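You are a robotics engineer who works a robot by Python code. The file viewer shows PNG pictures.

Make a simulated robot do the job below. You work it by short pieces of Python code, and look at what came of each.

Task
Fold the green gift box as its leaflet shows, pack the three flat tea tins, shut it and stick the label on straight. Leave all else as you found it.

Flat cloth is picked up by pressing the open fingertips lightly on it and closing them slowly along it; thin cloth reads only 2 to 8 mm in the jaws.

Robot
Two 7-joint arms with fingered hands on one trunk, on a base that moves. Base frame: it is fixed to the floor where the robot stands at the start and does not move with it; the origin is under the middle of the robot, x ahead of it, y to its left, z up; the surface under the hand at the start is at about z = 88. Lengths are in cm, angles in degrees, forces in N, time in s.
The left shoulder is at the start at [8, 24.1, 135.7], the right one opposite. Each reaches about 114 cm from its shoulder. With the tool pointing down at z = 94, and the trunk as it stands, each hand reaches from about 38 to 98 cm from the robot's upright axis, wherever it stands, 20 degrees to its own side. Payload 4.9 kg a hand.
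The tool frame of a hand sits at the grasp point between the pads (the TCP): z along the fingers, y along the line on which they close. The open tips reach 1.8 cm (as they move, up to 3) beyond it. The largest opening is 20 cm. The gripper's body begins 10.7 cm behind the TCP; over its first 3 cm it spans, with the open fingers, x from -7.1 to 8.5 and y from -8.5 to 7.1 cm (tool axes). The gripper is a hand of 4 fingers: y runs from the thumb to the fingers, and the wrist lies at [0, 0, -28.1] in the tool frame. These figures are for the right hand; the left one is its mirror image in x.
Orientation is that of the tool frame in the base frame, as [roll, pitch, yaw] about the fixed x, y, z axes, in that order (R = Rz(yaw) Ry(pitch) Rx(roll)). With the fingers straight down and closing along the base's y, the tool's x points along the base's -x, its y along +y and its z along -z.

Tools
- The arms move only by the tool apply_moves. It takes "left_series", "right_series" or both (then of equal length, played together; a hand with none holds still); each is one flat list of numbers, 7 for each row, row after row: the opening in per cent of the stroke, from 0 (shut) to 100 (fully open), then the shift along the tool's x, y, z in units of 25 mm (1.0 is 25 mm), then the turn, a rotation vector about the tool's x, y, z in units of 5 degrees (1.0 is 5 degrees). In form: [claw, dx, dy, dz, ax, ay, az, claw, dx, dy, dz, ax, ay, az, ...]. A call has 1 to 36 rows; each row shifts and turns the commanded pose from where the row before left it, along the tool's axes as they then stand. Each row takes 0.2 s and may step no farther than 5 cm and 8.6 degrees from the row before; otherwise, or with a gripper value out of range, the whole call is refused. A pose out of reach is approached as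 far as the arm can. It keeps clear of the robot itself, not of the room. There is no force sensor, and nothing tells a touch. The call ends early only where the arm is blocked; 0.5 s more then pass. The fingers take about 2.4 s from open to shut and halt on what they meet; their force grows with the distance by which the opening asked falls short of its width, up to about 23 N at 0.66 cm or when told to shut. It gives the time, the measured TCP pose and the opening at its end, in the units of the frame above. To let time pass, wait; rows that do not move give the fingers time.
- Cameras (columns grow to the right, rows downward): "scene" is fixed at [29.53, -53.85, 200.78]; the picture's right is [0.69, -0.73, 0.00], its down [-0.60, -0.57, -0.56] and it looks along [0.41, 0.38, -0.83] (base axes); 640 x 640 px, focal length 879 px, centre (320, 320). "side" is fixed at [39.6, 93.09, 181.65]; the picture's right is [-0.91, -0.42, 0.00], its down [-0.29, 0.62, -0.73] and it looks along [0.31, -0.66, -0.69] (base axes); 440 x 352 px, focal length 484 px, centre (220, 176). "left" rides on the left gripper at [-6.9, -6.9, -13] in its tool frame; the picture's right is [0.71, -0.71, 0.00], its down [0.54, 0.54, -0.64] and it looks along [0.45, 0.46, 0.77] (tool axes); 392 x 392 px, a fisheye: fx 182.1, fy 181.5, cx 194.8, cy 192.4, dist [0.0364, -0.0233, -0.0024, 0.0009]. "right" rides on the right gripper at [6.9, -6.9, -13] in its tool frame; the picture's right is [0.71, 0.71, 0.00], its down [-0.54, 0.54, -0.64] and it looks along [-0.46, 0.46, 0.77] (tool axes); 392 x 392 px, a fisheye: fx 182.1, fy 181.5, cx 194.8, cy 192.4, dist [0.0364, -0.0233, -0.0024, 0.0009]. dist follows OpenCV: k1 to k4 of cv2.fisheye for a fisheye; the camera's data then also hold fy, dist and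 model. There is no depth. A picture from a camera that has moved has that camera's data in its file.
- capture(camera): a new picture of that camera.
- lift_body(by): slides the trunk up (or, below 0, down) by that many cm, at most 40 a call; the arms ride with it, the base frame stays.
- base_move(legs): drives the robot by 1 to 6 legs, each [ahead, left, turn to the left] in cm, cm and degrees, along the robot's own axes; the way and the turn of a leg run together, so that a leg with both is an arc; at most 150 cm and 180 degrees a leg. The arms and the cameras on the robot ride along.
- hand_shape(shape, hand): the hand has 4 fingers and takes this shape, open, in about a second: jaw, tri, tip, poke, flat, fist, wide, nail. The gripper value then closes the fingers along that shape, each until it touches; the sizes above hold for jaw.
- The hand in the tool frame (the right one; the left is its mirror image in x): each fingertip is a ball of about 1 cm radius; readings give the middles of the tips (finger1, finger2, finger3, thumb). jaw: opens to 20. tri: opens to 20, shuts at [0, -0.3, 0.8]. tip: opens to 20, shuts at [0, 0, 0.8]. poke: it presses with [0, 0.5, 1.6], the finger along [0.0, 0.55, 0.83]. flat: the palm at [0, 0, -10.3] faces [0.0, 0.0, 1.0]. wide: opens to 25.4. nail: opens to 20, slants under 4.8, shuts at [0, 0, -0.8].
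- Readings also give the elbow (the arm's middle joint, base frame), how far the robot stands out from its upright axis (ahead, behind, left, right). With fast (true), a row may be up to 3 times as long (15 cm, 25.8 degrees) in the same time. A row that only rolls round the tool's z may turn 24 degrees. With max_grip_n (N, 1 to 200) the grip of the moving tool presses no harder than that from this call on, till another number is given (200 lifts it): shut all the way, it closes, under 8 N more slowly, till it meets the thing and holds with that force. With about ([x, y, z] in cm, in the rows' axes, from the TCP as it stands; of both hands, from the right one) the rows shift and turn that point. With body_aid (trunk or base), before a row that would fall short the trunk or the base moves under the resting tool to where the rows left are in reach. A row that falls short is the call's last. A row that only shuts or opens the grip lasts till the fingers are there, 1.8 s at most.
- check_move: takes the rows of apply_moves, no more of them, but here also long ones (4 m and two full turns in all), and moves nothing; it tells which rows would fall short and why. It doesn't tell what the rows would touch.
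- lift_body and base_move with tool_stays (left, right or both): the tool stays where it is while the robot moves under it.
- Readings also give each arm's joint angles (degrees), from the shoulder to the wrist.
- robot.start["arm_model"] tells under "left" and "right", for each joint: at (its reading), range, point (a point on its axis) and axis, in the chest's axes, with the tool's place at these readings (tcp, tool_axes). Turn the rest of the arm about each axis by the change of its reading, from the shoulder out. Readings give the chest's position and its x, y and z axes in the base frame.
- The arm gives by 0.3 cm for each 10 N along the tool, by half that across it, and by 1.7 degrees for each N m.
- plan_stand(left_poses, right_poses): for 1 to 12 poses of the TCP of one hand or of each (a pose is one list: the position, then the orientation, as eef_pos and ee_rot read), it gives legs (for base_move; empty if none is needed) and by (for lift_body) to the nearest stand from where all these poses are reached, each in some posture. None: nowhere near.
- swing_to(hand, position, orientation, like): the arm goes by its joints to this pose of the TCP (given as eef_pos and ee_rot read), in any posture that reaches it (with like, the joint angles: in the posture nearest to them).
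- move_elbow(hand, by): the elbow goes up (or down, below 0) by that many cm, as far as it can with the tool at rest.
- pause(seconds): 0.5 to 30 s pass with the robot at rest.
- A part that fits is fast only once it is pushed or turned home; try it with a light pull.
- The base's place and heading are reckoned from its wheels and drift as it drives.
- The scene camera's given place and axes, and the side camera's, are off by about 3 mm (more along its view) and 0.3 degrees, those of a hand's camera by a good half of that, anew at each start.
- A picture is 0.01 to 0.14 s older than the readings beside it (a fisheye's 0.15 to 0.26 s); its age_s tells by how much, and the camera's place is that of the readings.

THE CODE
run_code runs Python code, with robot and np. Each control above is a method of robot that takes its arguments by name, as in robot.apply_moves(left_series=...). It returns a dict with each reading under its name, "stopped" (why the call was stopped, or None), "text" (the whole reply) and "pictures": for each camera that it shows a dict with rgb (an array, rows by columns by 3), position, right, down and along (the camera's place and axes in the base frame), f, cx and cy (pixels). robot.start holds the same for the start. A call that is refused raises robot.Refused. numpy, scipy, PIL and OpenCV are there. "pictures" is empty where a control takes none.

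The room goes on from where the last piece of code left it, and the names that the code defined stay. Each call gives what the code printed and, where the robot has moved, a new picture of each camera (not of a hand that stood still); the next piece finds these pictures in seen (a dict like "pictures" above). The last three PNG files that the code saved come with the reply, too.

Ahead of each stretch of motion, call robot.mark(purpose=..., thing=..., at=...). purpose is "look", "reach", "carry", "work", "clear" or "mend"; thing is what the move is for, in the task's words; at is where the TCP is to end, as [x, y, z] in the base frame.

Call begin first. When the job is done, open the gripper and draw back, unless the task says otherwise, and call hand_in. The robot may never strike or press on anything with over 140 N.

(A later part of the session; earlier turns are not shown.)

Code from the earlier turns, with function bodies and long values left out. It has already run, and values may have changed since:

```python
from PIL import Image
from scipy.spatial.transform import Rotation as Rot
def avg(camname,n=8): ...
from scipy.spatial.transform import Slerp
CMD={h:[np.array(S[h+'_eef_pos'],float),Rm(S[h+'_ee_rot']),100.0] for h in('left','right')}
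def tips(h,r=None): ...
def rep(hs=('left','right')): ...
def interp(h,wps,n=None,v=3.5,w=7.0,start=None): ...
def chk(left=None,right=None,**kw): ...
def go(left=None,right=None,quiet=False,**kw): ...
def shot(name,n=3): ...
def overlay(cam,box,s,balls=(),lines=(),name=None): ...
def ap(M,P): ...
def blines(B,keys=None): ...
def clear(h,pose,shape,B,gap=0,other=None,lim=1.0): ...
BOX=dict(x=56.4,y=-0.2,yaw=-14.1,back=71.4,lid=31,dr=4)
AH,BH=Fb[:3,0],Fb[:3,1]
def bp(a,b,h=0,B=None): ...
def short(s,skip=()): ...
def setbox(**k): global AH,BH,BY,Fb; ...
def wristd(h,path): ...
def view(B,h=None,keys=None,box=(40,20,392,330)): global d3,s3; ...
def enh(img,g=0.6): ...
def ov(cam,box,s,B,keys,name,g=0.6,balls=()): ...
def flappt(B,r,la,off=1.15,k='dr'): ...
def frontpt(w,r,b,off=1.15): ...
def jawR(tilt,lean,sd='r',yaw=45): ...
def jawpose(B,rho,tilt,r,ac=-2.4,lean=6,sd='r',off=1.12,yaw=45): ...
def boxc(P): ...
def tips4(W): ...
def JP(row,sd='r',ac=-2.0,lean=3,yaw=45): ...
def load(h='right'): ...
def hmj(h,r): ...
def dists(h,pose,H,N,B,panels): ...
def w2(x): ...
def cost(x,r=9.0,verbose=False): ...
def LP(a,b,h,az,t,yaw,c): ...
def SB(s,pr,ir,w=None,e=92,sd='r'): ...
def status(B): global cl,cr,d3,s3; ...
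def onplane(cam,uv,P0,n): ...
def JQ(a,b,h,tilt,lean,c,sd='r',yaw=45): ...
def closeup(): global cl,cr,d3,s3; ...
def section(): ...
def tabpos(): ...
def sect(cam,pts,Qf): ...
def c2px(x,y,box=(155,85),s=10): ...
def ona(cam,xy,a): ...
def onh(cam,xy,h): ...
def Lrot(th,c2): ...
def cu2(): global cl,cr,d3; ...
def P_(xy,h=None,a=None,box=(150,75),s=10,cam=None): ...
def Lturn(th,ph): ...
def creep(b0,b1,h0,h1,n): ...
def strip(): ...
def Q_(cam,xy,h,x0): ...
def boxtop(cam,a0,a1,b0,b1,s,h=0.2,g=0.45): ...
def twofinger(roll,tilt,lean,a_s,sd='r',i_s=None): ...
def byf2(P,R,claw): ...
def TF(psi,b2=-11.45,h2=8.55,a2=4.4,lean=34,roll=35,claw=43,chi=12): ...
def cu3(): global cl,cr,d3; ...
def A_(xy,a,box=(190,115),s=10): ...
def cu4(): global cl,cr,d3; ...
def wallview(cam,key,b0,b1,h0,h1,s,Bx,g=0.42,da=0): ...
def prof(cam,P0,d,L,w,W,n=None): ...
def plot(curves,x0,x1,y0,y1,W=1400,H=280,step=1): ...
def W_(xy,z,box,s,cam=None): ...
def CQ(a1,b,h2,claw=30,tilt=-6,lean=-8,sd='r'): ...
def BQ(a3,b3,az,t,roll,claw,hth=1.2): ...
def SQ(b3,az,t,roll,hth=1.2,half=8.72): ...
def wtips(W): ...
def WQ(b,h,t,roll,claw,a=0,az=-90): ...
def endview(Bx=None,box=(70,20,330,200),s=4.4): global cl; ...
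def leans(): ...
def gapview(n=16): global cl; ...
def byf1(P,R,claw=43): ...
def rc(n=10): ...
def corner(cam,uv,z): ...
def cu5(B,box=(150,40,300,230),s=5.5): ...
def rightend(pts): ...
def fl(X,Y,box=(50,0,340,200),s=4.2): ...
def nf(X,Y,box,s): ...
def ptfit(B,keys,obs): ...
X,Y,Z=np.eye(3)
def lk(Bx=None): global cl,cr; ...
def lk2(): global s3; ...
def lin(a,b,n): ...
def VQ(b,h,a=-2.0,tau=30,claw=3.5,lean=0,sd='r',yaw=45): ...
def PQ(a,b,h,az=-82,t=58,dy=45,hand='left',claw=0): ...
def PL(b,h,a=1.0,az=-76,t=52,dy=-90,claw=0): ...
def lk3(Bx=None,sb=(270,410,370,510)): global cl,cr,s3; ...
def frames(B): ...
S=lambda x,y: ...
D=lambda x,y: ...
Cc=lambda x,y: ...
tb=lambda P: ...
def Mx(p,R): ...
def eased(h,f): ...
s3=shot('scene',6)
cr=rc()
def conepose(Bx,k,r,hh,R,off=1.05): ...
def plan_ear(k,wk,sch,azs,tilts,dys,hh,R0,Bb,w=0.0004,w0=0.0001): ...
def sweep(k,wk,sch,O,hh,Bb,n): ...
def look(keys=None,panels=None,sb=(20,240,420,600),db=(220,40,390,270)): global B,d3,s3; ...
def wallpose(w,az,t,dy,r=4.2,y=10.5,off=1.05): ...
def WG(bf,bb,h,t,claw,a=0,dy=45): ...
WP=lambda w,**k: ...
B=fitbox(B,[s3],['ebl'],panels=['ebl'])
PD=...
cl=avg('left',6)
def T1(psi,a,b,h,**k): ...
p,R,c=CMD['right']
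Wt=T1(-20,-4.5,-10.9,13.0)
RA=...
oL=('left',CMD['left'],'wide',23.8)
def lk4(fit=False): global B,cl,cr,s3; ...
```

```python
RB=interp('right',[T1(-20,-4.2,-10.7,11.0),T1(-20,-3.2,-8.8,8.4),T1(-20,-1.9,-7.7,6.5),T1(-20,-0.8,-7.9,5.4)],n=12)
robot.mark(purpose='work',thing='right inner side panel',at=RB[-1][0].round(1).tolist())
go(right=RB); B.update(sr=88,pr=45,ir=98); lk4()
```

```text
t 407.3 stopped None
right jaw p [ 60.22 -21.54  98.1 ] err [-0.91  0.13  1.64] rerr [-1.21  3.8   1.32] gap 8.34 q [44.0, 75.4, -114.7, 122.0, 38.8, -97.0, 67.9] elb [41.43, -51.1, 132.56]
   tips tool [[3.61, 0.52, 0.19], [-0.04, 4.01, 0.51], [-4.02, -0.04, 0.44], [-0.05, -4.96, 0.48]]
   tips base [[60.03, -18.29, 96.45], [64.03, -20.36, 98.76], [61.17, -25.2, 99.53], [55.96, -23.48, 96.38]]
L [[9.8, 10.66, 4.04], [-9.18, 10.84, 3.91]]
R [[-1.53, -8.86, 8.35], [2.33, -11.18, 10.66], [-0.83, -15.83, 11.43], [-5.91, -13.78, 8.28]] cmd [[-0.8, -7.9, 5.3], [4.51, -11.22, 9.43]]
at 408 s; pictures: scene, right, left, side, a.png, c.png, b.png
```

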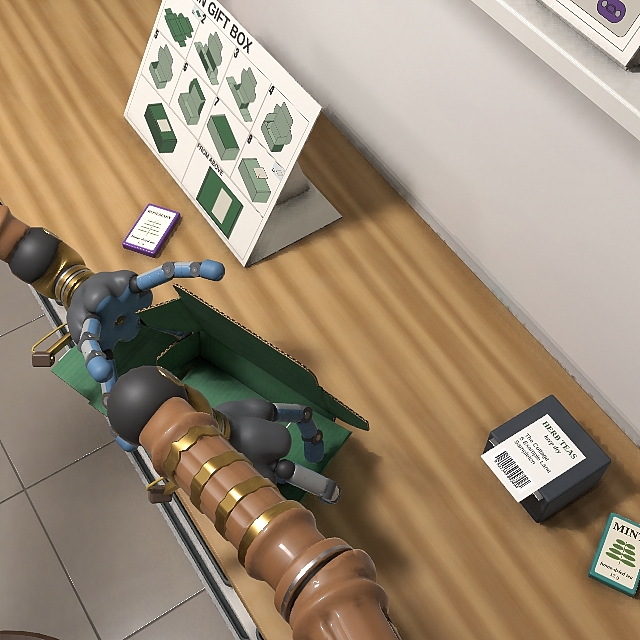

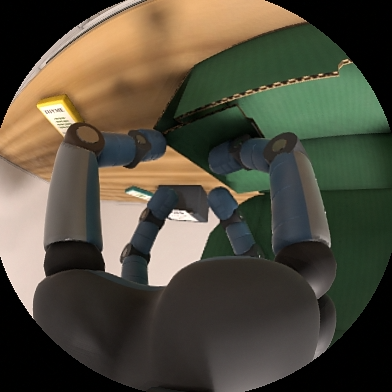

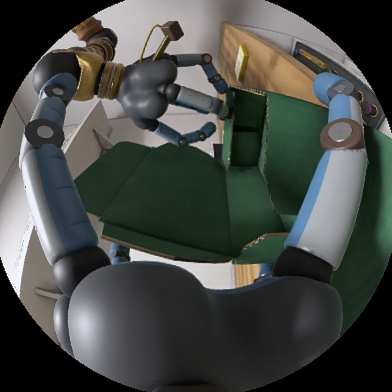

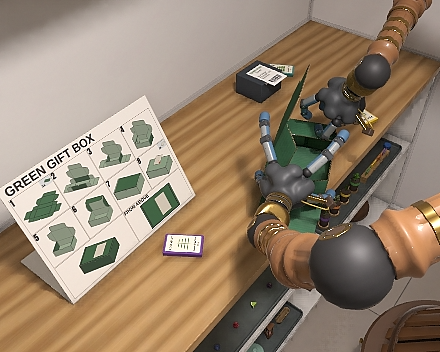

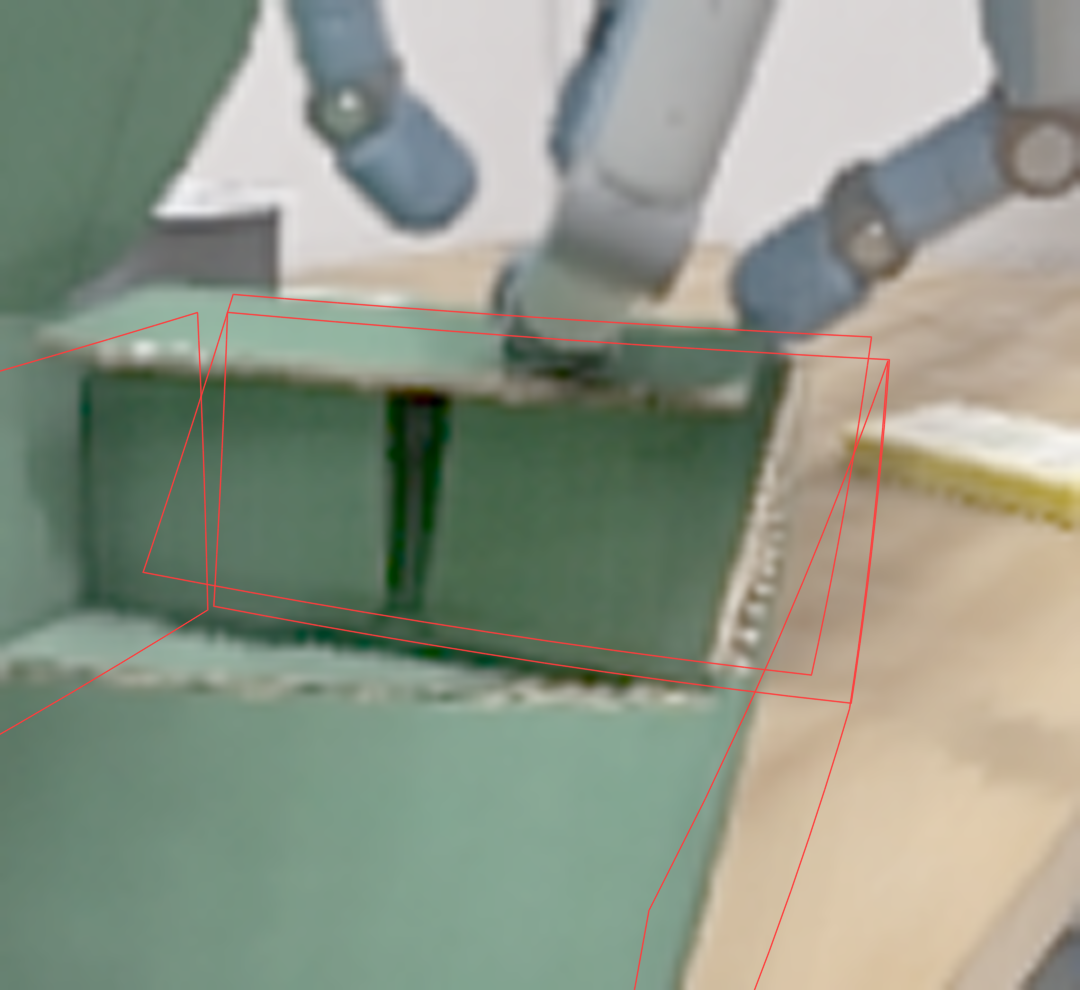

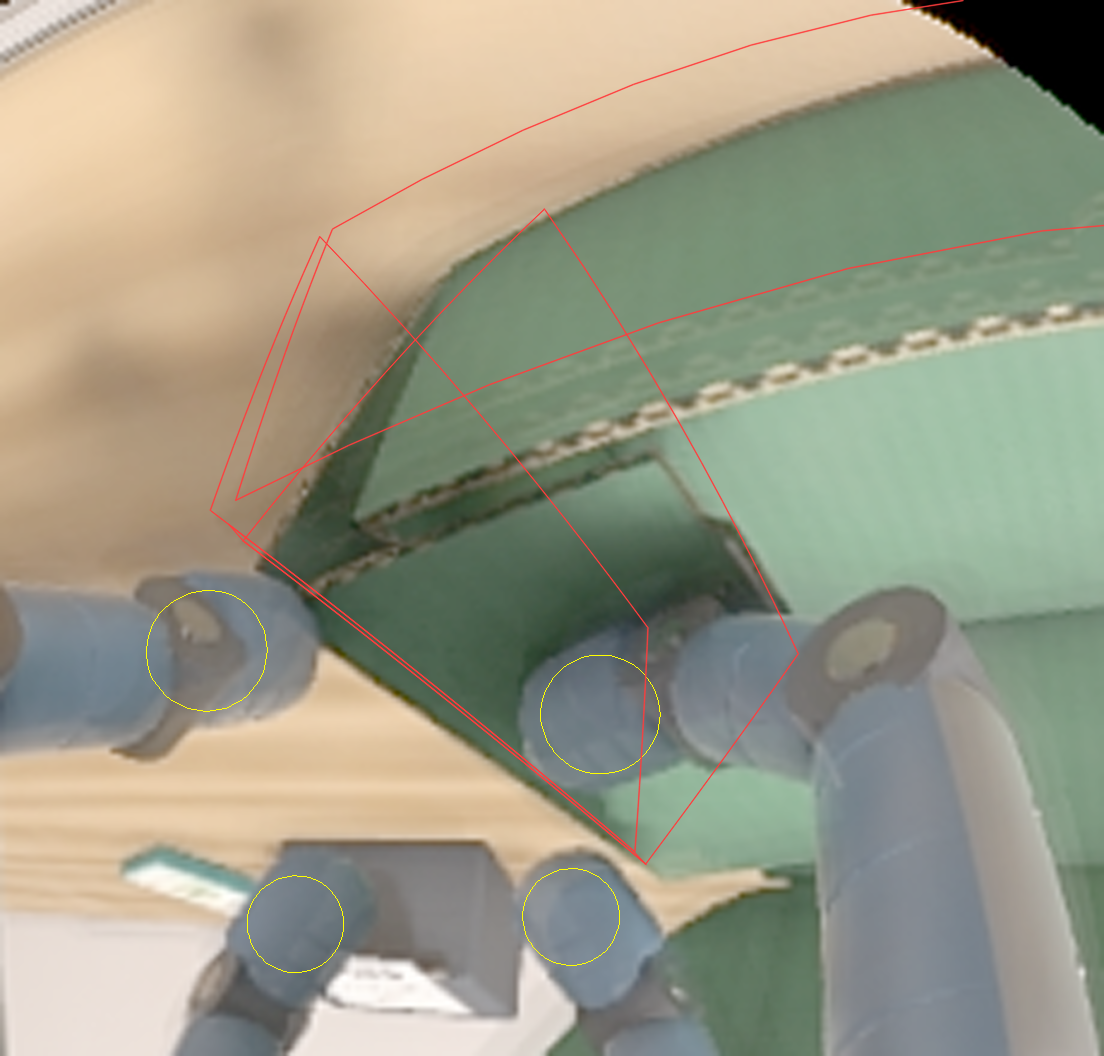

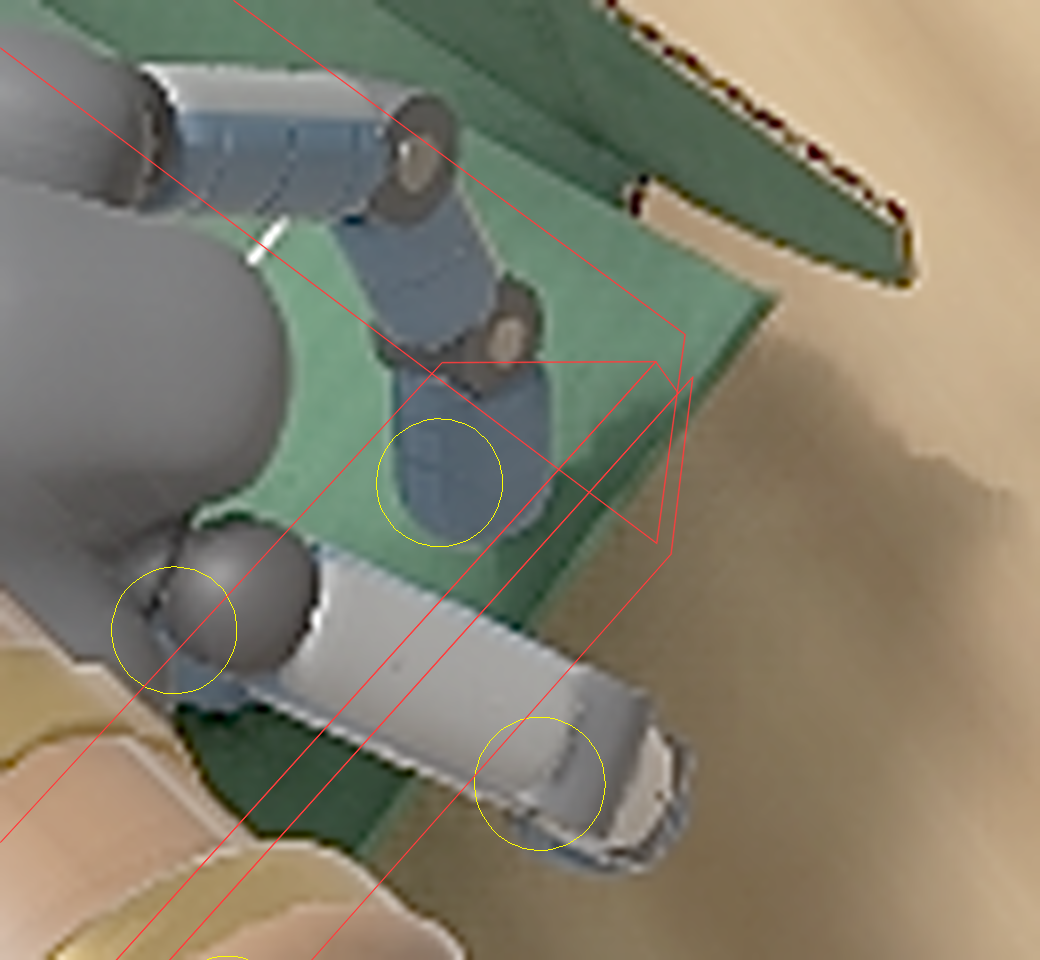

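```python
W=T1(-20,-2.2,-8.6,9.0)
robot.mark(purpose='mend',thing='right inner side panel',at=W[0].round(1).tolist())
go(right=interp('right',[W],n=4)); rep(['left'])
B.update(x=61.3,y=-7.3,yaw=11,sr=72,pr=30,ir=72)
look(['x','y','yaw','lid','back','dl','front'],['base','front','back','lid','tuck','dl','dr','il','ebl'])
cr=rc(); overlay(dict(cr,rgb=enh(cr['rgb'],.45)),(100,10,330,230),4.8,balls=tips('right'),lines=blines(B,['sr','pr','ir','front']),name='c.png')
```

```text
t 409.7 stopped None
right jaw p [ 59.6  -22.43 100.2 ] err [-0.18  0.03  0.14] rerr [ 0.17 -0.03  0.23] gap 8.53 q [46.6, 76.3, -115.1, 127.0, 35.4, -98.4, 71.5] elb [40.23, -52.96, 133.33]
   tips tool [[5.36, 0.04, 0.83], [0.0, 5.29, 0.77], [-5.23, 0.0, 0.9], [-0.09, -5.31, 0.86]]
   tips base [[59.17, -17.96, 97.16], [64.62, -20.98, 101.34], [60.81, -27.36, 101.76], [55.3, -24.52, 97.74]]
t 409.7 stopped None
left wide p [ 60.64   0.3  101.63] err [-0.1  -0.17  0.12] rerr [ 0.21  0.11 -0.26] gap 24.9 q [45.4, 73.8, -133.4, 89.5, 29.9, 48.5, 72.9] elb [39.34, 52.1, 130.49]
   tips tool [[-13.52, 0.06, -0.73], [0.01, 13.53, -0.8], [13.5, -0.02, -0.72], [-0.07, -13.28, -1.04]]
   tips base [[51.11, 0.45, 111.25], [70.17, 1.61, 111.18], [70.1, 1.6, 92.06], [51.14, 0.83, 92.31]]
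{'x': 61.45, 'y': -6.71, 'yaw': 6.91, 'lid': 18.71, 'back': 84.15, 'dl': 50.88, 'front': 113.14}
at 410 s; pictures: scene, right, side, b.png, a.png, c.png
```

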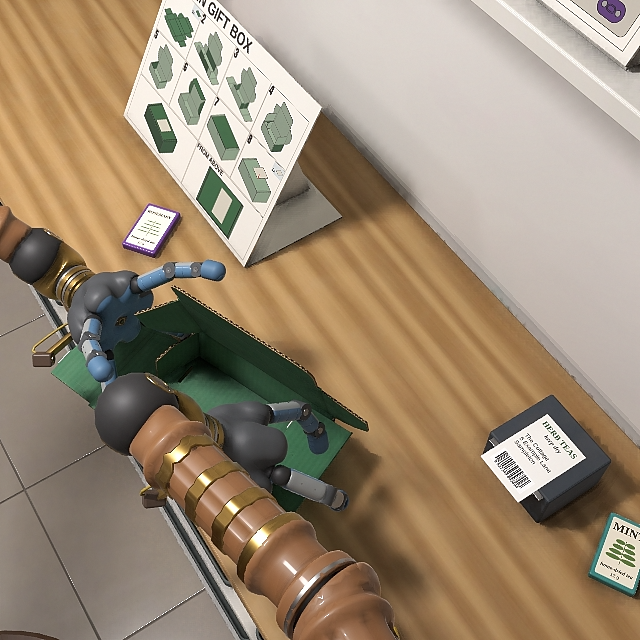

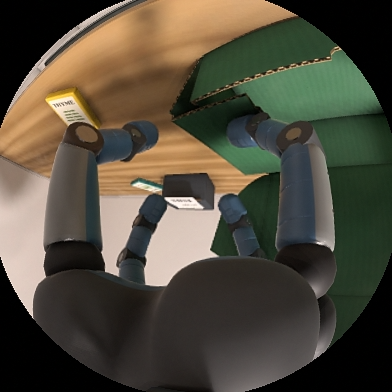

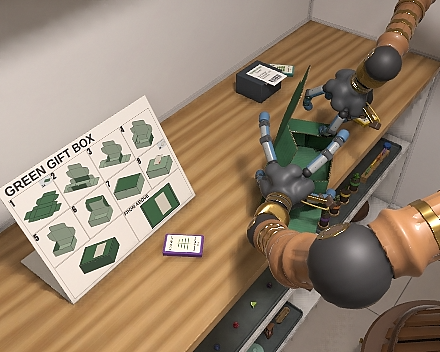

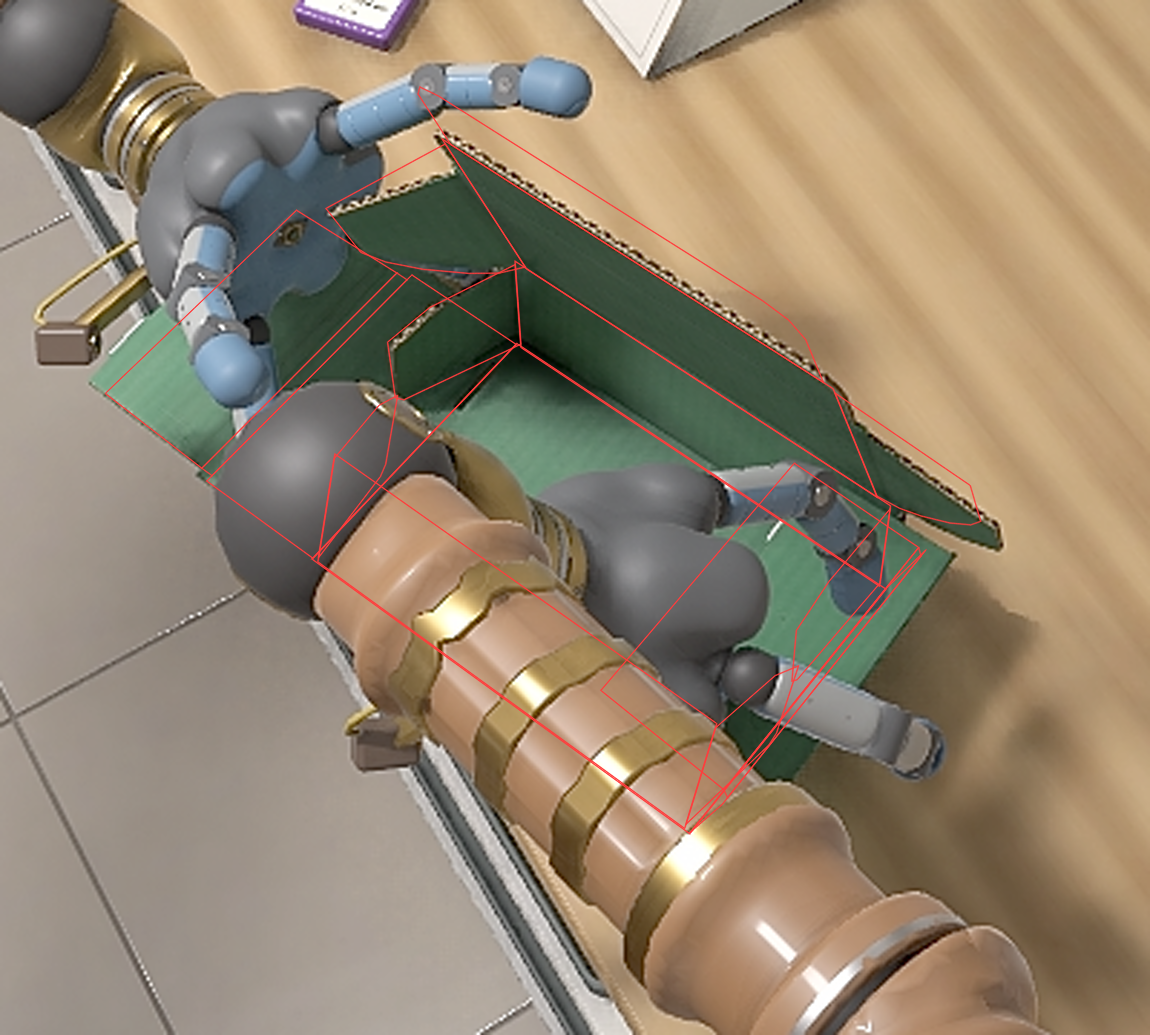

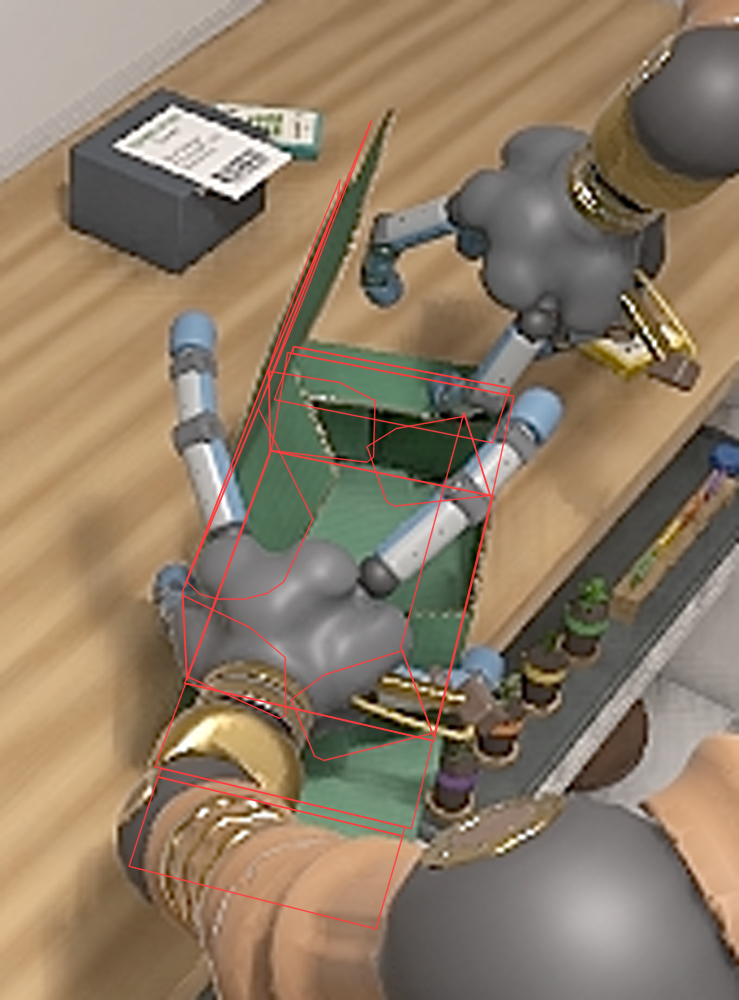

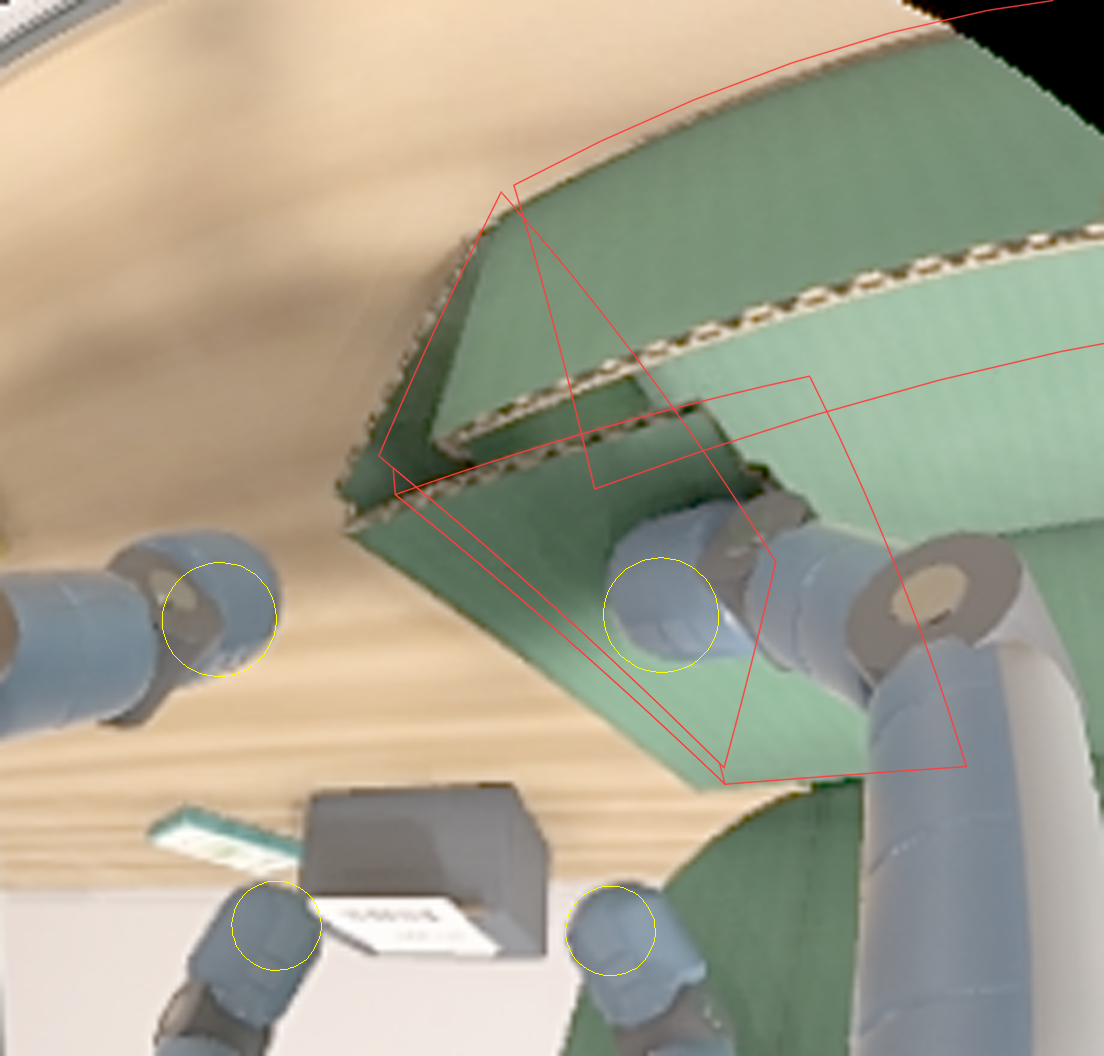

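```python
S=lambda x,y:nf(x,y,(20,240),2.875); Cr=lambda x,y:nf(x,y,(100,10),4.8)
print(boxc(ap(frames(dict(BOX))['il'],[7.08,7.1,0])).round(1))
obs=[(s3,'back',[0,11.55,0],S(519,345)),(s3,'back',[7.33,11.55,0],S(515,266)),(s3,'il',[7.08,7.1,0],S(90,385)),(s3,'ir',[0,7.3,0],S(953,556)),
(cr,'front',[0,11.55,0],Cr(487,232)),(cr,'front',[7.35,11.55,0],Cr(440,447)),(cr,'sr',[7.28,-7.68,0],Cr(342,490)),(cr,'ir',[0,-7.3,0],Cr(348,528)),(cr,'ir',[7.08,-7.1,0],Cr(700,408)),(cr,'ir',[0,7.3,0],Cr(700,788)),
(s3,'lid',[15.07,10.8,0],S(458,175))]
B=ptfit(dict(B,front=90,pr=35),['x','y','yaw','front','back','sr','ir','lid'],obs)
setbox(x=B['x'],y=B['y'],yaw=B['yaw']); lk4()
```

```text
[-7.1 27.   0. ]
{'x': 61.63, 'y': -7.41, 'yaw': 9.15, 'front': 85.83, 'back': 82.58, 'sr': 65.57, 'ir': 75.33, 'lid': 25.7} [[1.1, 3.9], [1.2, 0.4], [5.3, 10.9], [-1.9, -1.0], [0.5, -1.8], [1.5, -1.9], [-1.4, 2.2], [0.3, 1.7], [-0.1, 0.0], [-0.9, 0.1], [-9.8, -0.9]]
L [[9.79, 7.55, 3.96], [-9.05, 9.8, 4.21]]
R [[-4.11, -10.03, 9.06], [0.79, -13.87, 13.24], [-3.98, -19.56, 13.66], [-8.97, -15.89, 9.64]] cmd [[-3.95, -10.16, 8.9], [1.01, -13.98, 13.03]]
at 410 s; pictures: a.png, c.png, b.png
```

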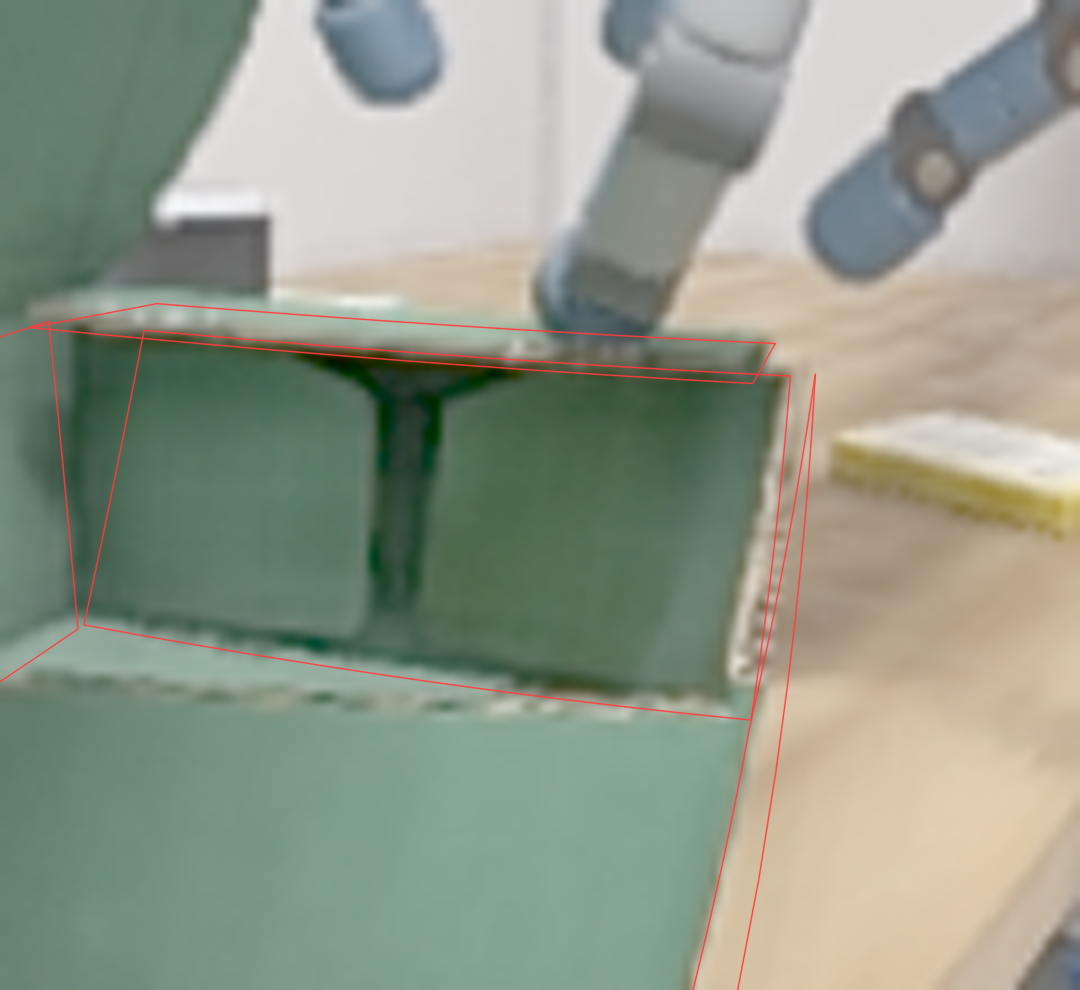

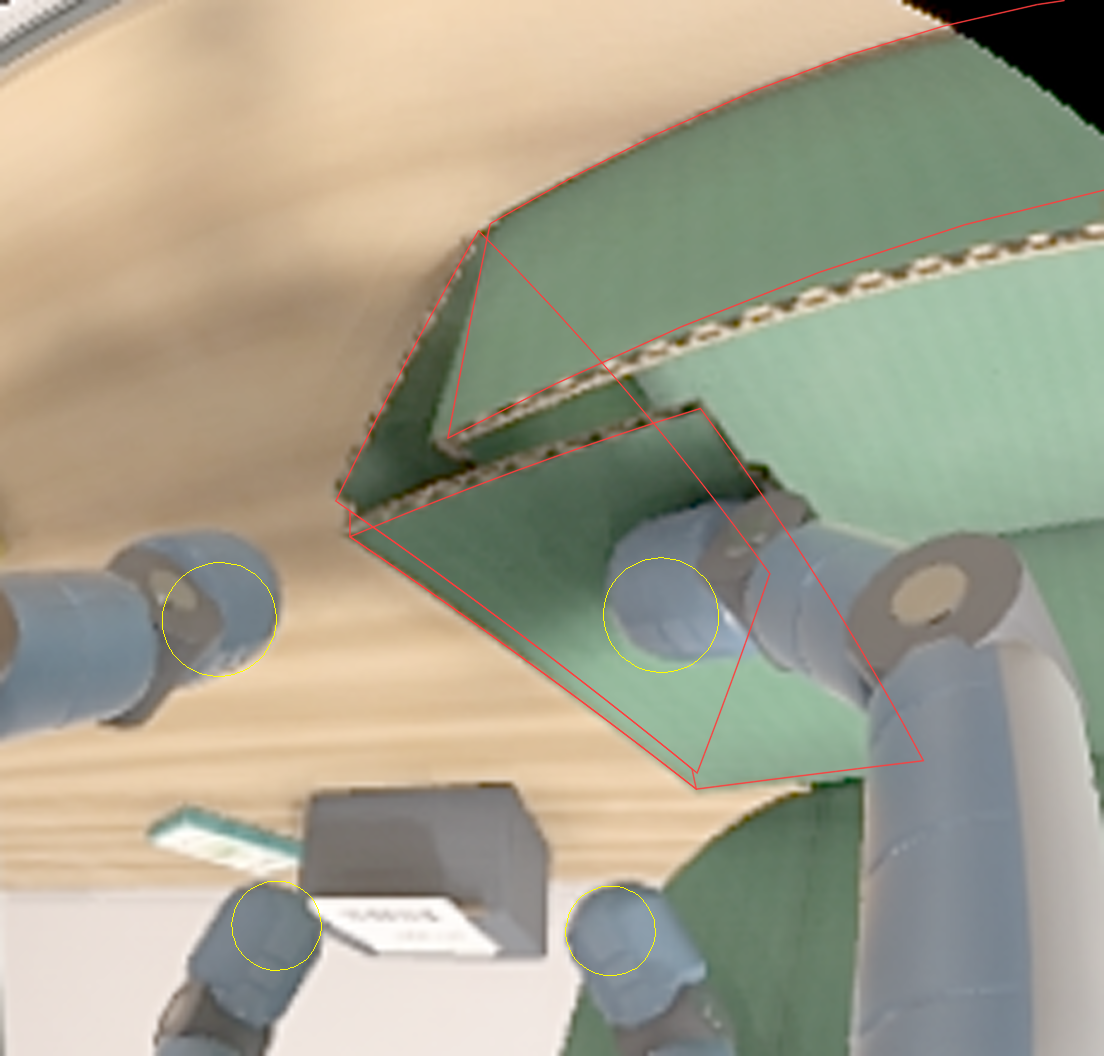

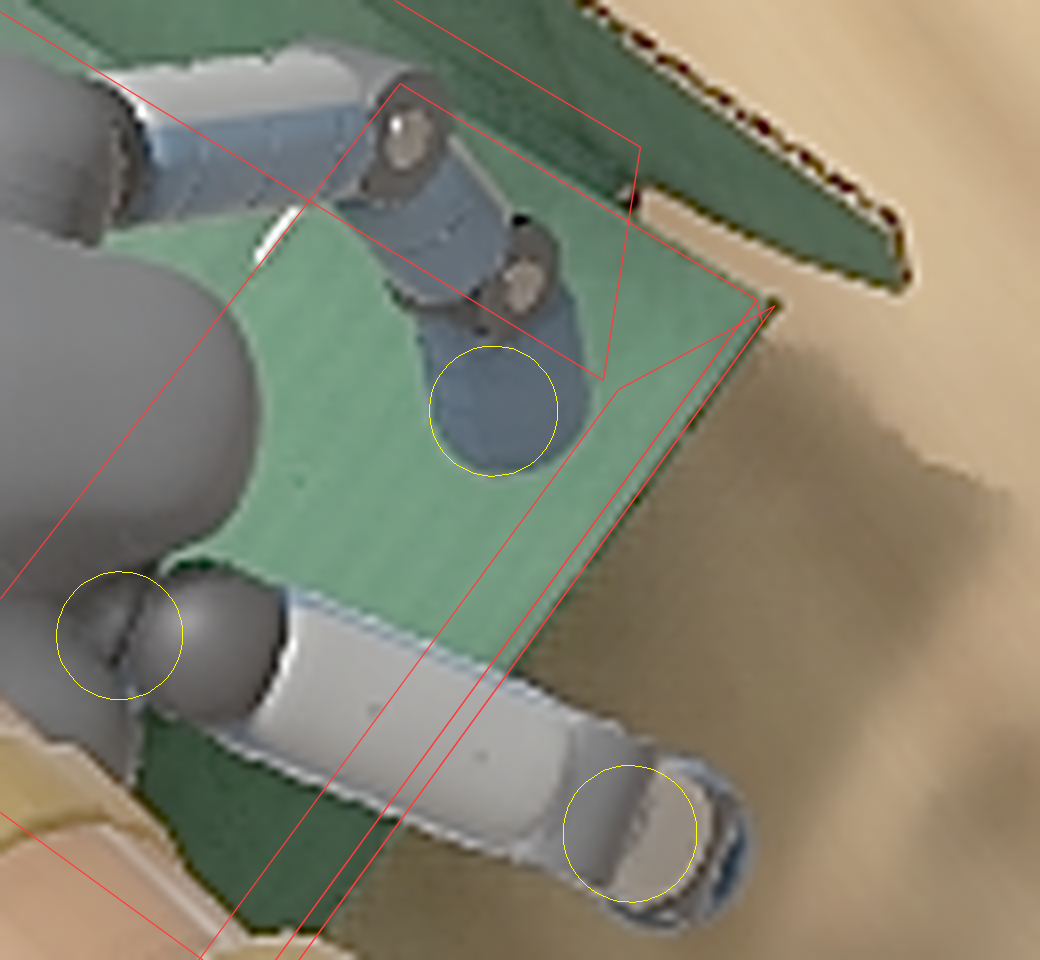

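```python
La=lambda x,y:np.array([190+y/9-.5,55+(1080-x)/9-.5])
obs2=obs[:10]+[(cl,'back',[0,-11.55,0],La(75,612)),(cl,'front',[7.35,-11.55,0],La(735,688)),(cl,'front',[7.35,11.55,0],La(790,365)),(s3,'lid',[0,-10.8,0],nf(632,200,(255,395),8))]
Bx=ptfit(dict(B,ra=0.1,rb=0.1,dz=0.05,sl=1),['x','y','yaw','front','back','sr','ir','ra','rb','dz','sl'],obs2)
Bx=ptfit(dict(B,sl=1),['x','y','yaw','front','back','sr','ir','sl'],obs2)
```

```text
{'x': 61.7, 'y': -7.59, 'yaw': 9.49, 'front': 89.77, 'back': 90.02, 'sr': 72.33, 'ir': 72.39, 'ra': 5.66, 'rb': -0.59, 'dz': 1.01, 'sl': 0.72} [[0.6, -2.9], [0.1, 0.2], [0.4, -0.1], [-2.0, -1.0], [0.1, -1.7], [-2.2, 3.6], [-0.8, 0.6], [0.9, -0.1], [-0.6, -0.0], [-0.5, -0.5], [2.2, -0.1], [0.2, 0.1], [1.5, 0.1], [-2.3, -1.2]]
{'x': 61.62, 'y': -7.53, 'yaw': 9.5, 'front': 86.7, 'back': 83.28, 'sr': 66.57, 'ir': 74.93, 'sl': 15.91} [[1.1, 4.6], [0.7, 1.5], [1.1, -0.1], [-2.0, -1.6], [-0.5, -0.9], [1.1, 0.0], [-1.4, 3.1], [0.4, 2.6], [-0.3, 0.0], [-0.4, 0.5], [1.7, -0.4], [35.3, 0.1], [0.7, -2.1], [-3.5, -8.8]]
at 410 s; pictures: none, as the robot has not moved
```

```python
B.update(x=61.7,y=-7.55,yaw=9.5,front=90,back=90,sr=72,pr=35,ir=72,sl=0,lid=20,efl=76,ebl=74); setbox(x=61.7,y=-7.55,yaw=9.5)
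def TH(psi,a,b,h,**k):
    W=TF(psi,**k); return [W[0]+bp(a,b,h)-tips4(W)[3],W[1],W[2]]
oL=('left',CMD['left'],'wide',24.9)
KP=[(TH(-12,-6.0,-16.4,8.2,chi=0),(72,35,72)),(TH(-8,-5.2,-15.6,6.0,chi=-18),(72,35,72)),(TH(-8,-5.0,-13.0,6.0,chi=-18),(89,35,72)),(TH(-13,-5.2,-13.0,6.0,chi=0),(89,42,78)),(TH(-18,-5.2,-13.3,6.0,chi=12),(88,45,92)),(T1(-20,-0.8,-7.9,5.4),(88,48,98))]
for W,st in KP: print(boxc(tips4(W)).round(1).tolist(),clear('right',W,'jaw',dict(B,sr=st[0],pr=st[1],ir=st[2]),gap=8.6,lim=0.4,other=oL))
print(boxc(tips4(CMD['right'])).round(1).tolist())
```

```text
[[-3.4, -9.4, 8.8], [2.3, -11.9, 13.0], [-0.3, -18.9, 12.2], [-6.0, -16.4, 8.1]] f1_tip/ir:0.0
[[-4.5, -8.6, 8.5], [1.4, -10.8, 12.6], [0.7, -17.7, 10.0], [-5.2, -15.6, 5.9]] f1_tip/ir:-0.3
[[-4.3, -6.0, 8.5], [1.6, -8.2, 12.6], [0.9, -15.1, 10.0], [-5.0, -13.0, 5.9]] th_tip/efr:0.3 th/sr:0.4 th_tip/sr:-0.1 th/pr:0.4 th_tip/pr:0.2
[[-2.5, -6.1, 6.6], [3.2, -8.7, 10.8], [0.5, -15.6, 10.0], [-5.2, -13.0, 5.9]] th/front:0.3 th/efr:0.2 th_tip/efr:0.1 th/sr:-0.3 th_tip/sr:-0.4 th/pr:-0.3 th_tip/pr:-0.4 th/ir:-0.1 th_tip/ir:0.2
[[-1.1, -7.0, 5.3], [4.3, -10.2, 9.4], [0.2, -16.4, 10.0], [-5.2, -13.3, 5.9]] th/front:0.2 f2/lid:-0.3 th/efr:0.0 th_tip/efr:0.1 th/sr:-0.5 th_tip/sr:-0.6 th/pr:-0.6 th_tip/pr:-0.6 f1_tip/ir:0.4 th/ir:-0.5 th_tip/ir:0.0
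[[-0.8, -7.9, 5.3], [4.5, -11.2, 9.4], [0.2, -17.3, 10.0], [-5.1, -14.0, 5.9]] f2/lid:-0.6 th/sr:-0.1 th_tip/sr:0.1 th/pr:-0.1 th_tip/pr:0.1 th/ir:0.2
[[-4.1, -10.0, 8.9], [0.9, -13.8, 13.0], [-4.0, -19.5, 13.6], [-8.9, -15.6, 9.5]]
at 410 s; pictures: none, as the robot has not moved
```

```python
p,R,c=CMD['left']
LA=interp('left',[[p-2.1*Z,R,c]],n=5)
RA=interp('right',[TH(-12,-6.4,-16.5,8.7,chi=0),TH(-8,-5.2,-15.8,6.2,chi=-22),TH(-8,-5.0,-13.1,6.1,chi=-22)],n=13)
print(boxc(tips4(RA[-1])).round(1).tolist())
robot.mark(purpose='work',thing='right side wall',at=RA[-1][0].round(1).tolist())
go(LA,RA); B.update(sr=89); lk4()
```

```text
[[-4.6, -6.2, 9.0], [1.3, -8.4, 13.1], [0.9, -15.2, 10.1], [-5.0, -13.1, 6.0]]
t 413.5 stopped None
left wide p [60.51  0.6  99.51] err [-0.23  0.13  0.1 ] rerr [ 0.2   0.21 -0.16] gap 24.89 q [44.8, 71.9, -134.0, 86.7, 29.1, 49.7, 72.7] elb [39.56, 51.33, 129.04]
   tips tool [[-13.52, 0.06, -0.73], [0.01, 13.53, -0.8], [13.5, -0.02, -0.72], [-0.03, -13.33, -0.99]]
   tips base [[51.0, 0.73, 109.15], [70.06, 1.93, 109.04], [69.95, 1.92, 89.92], [50.99, 1.06, 90.14]]
right jaw p [ 60.99 -18.6   98.33] err [-0.16  0.18  0.04] rerr [ 0.08 -0.1  -0.08] gap 8.67 q [68.5, 79.6, -125.1, 127.6, 21.1, -38.5, 48.0] elb [27.19, -63.47, 135.14]
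   tips tool [[5.35, 0.06, 0.75], [0.0, 5.29, 0.77], [-5.37, 0.08, 0.82], [-0.02, -5.31, 0.84]]
   tips base [[57.97, -14.25, 97.25], [64.12, -15.48, 101.33], [64.98, -22.28, 98.36], [58.77, -21.13, 94.14]]
L [[9.7, 7.97, 1.82], [-9.15, 10.26, 2.04]]
R [[-4.79, -6.0, 9.15], [1.08, -8.22, 13.23], [0.81, -15.07, 10.26], [-5.13, -12.91, 6.04]] cmd [[-4.61, -6.24, 9.0], [1.27, -8.38, 13.13]]
at 414 s; pictures: scene, right, left, side, a.png, c.png, b.png
```

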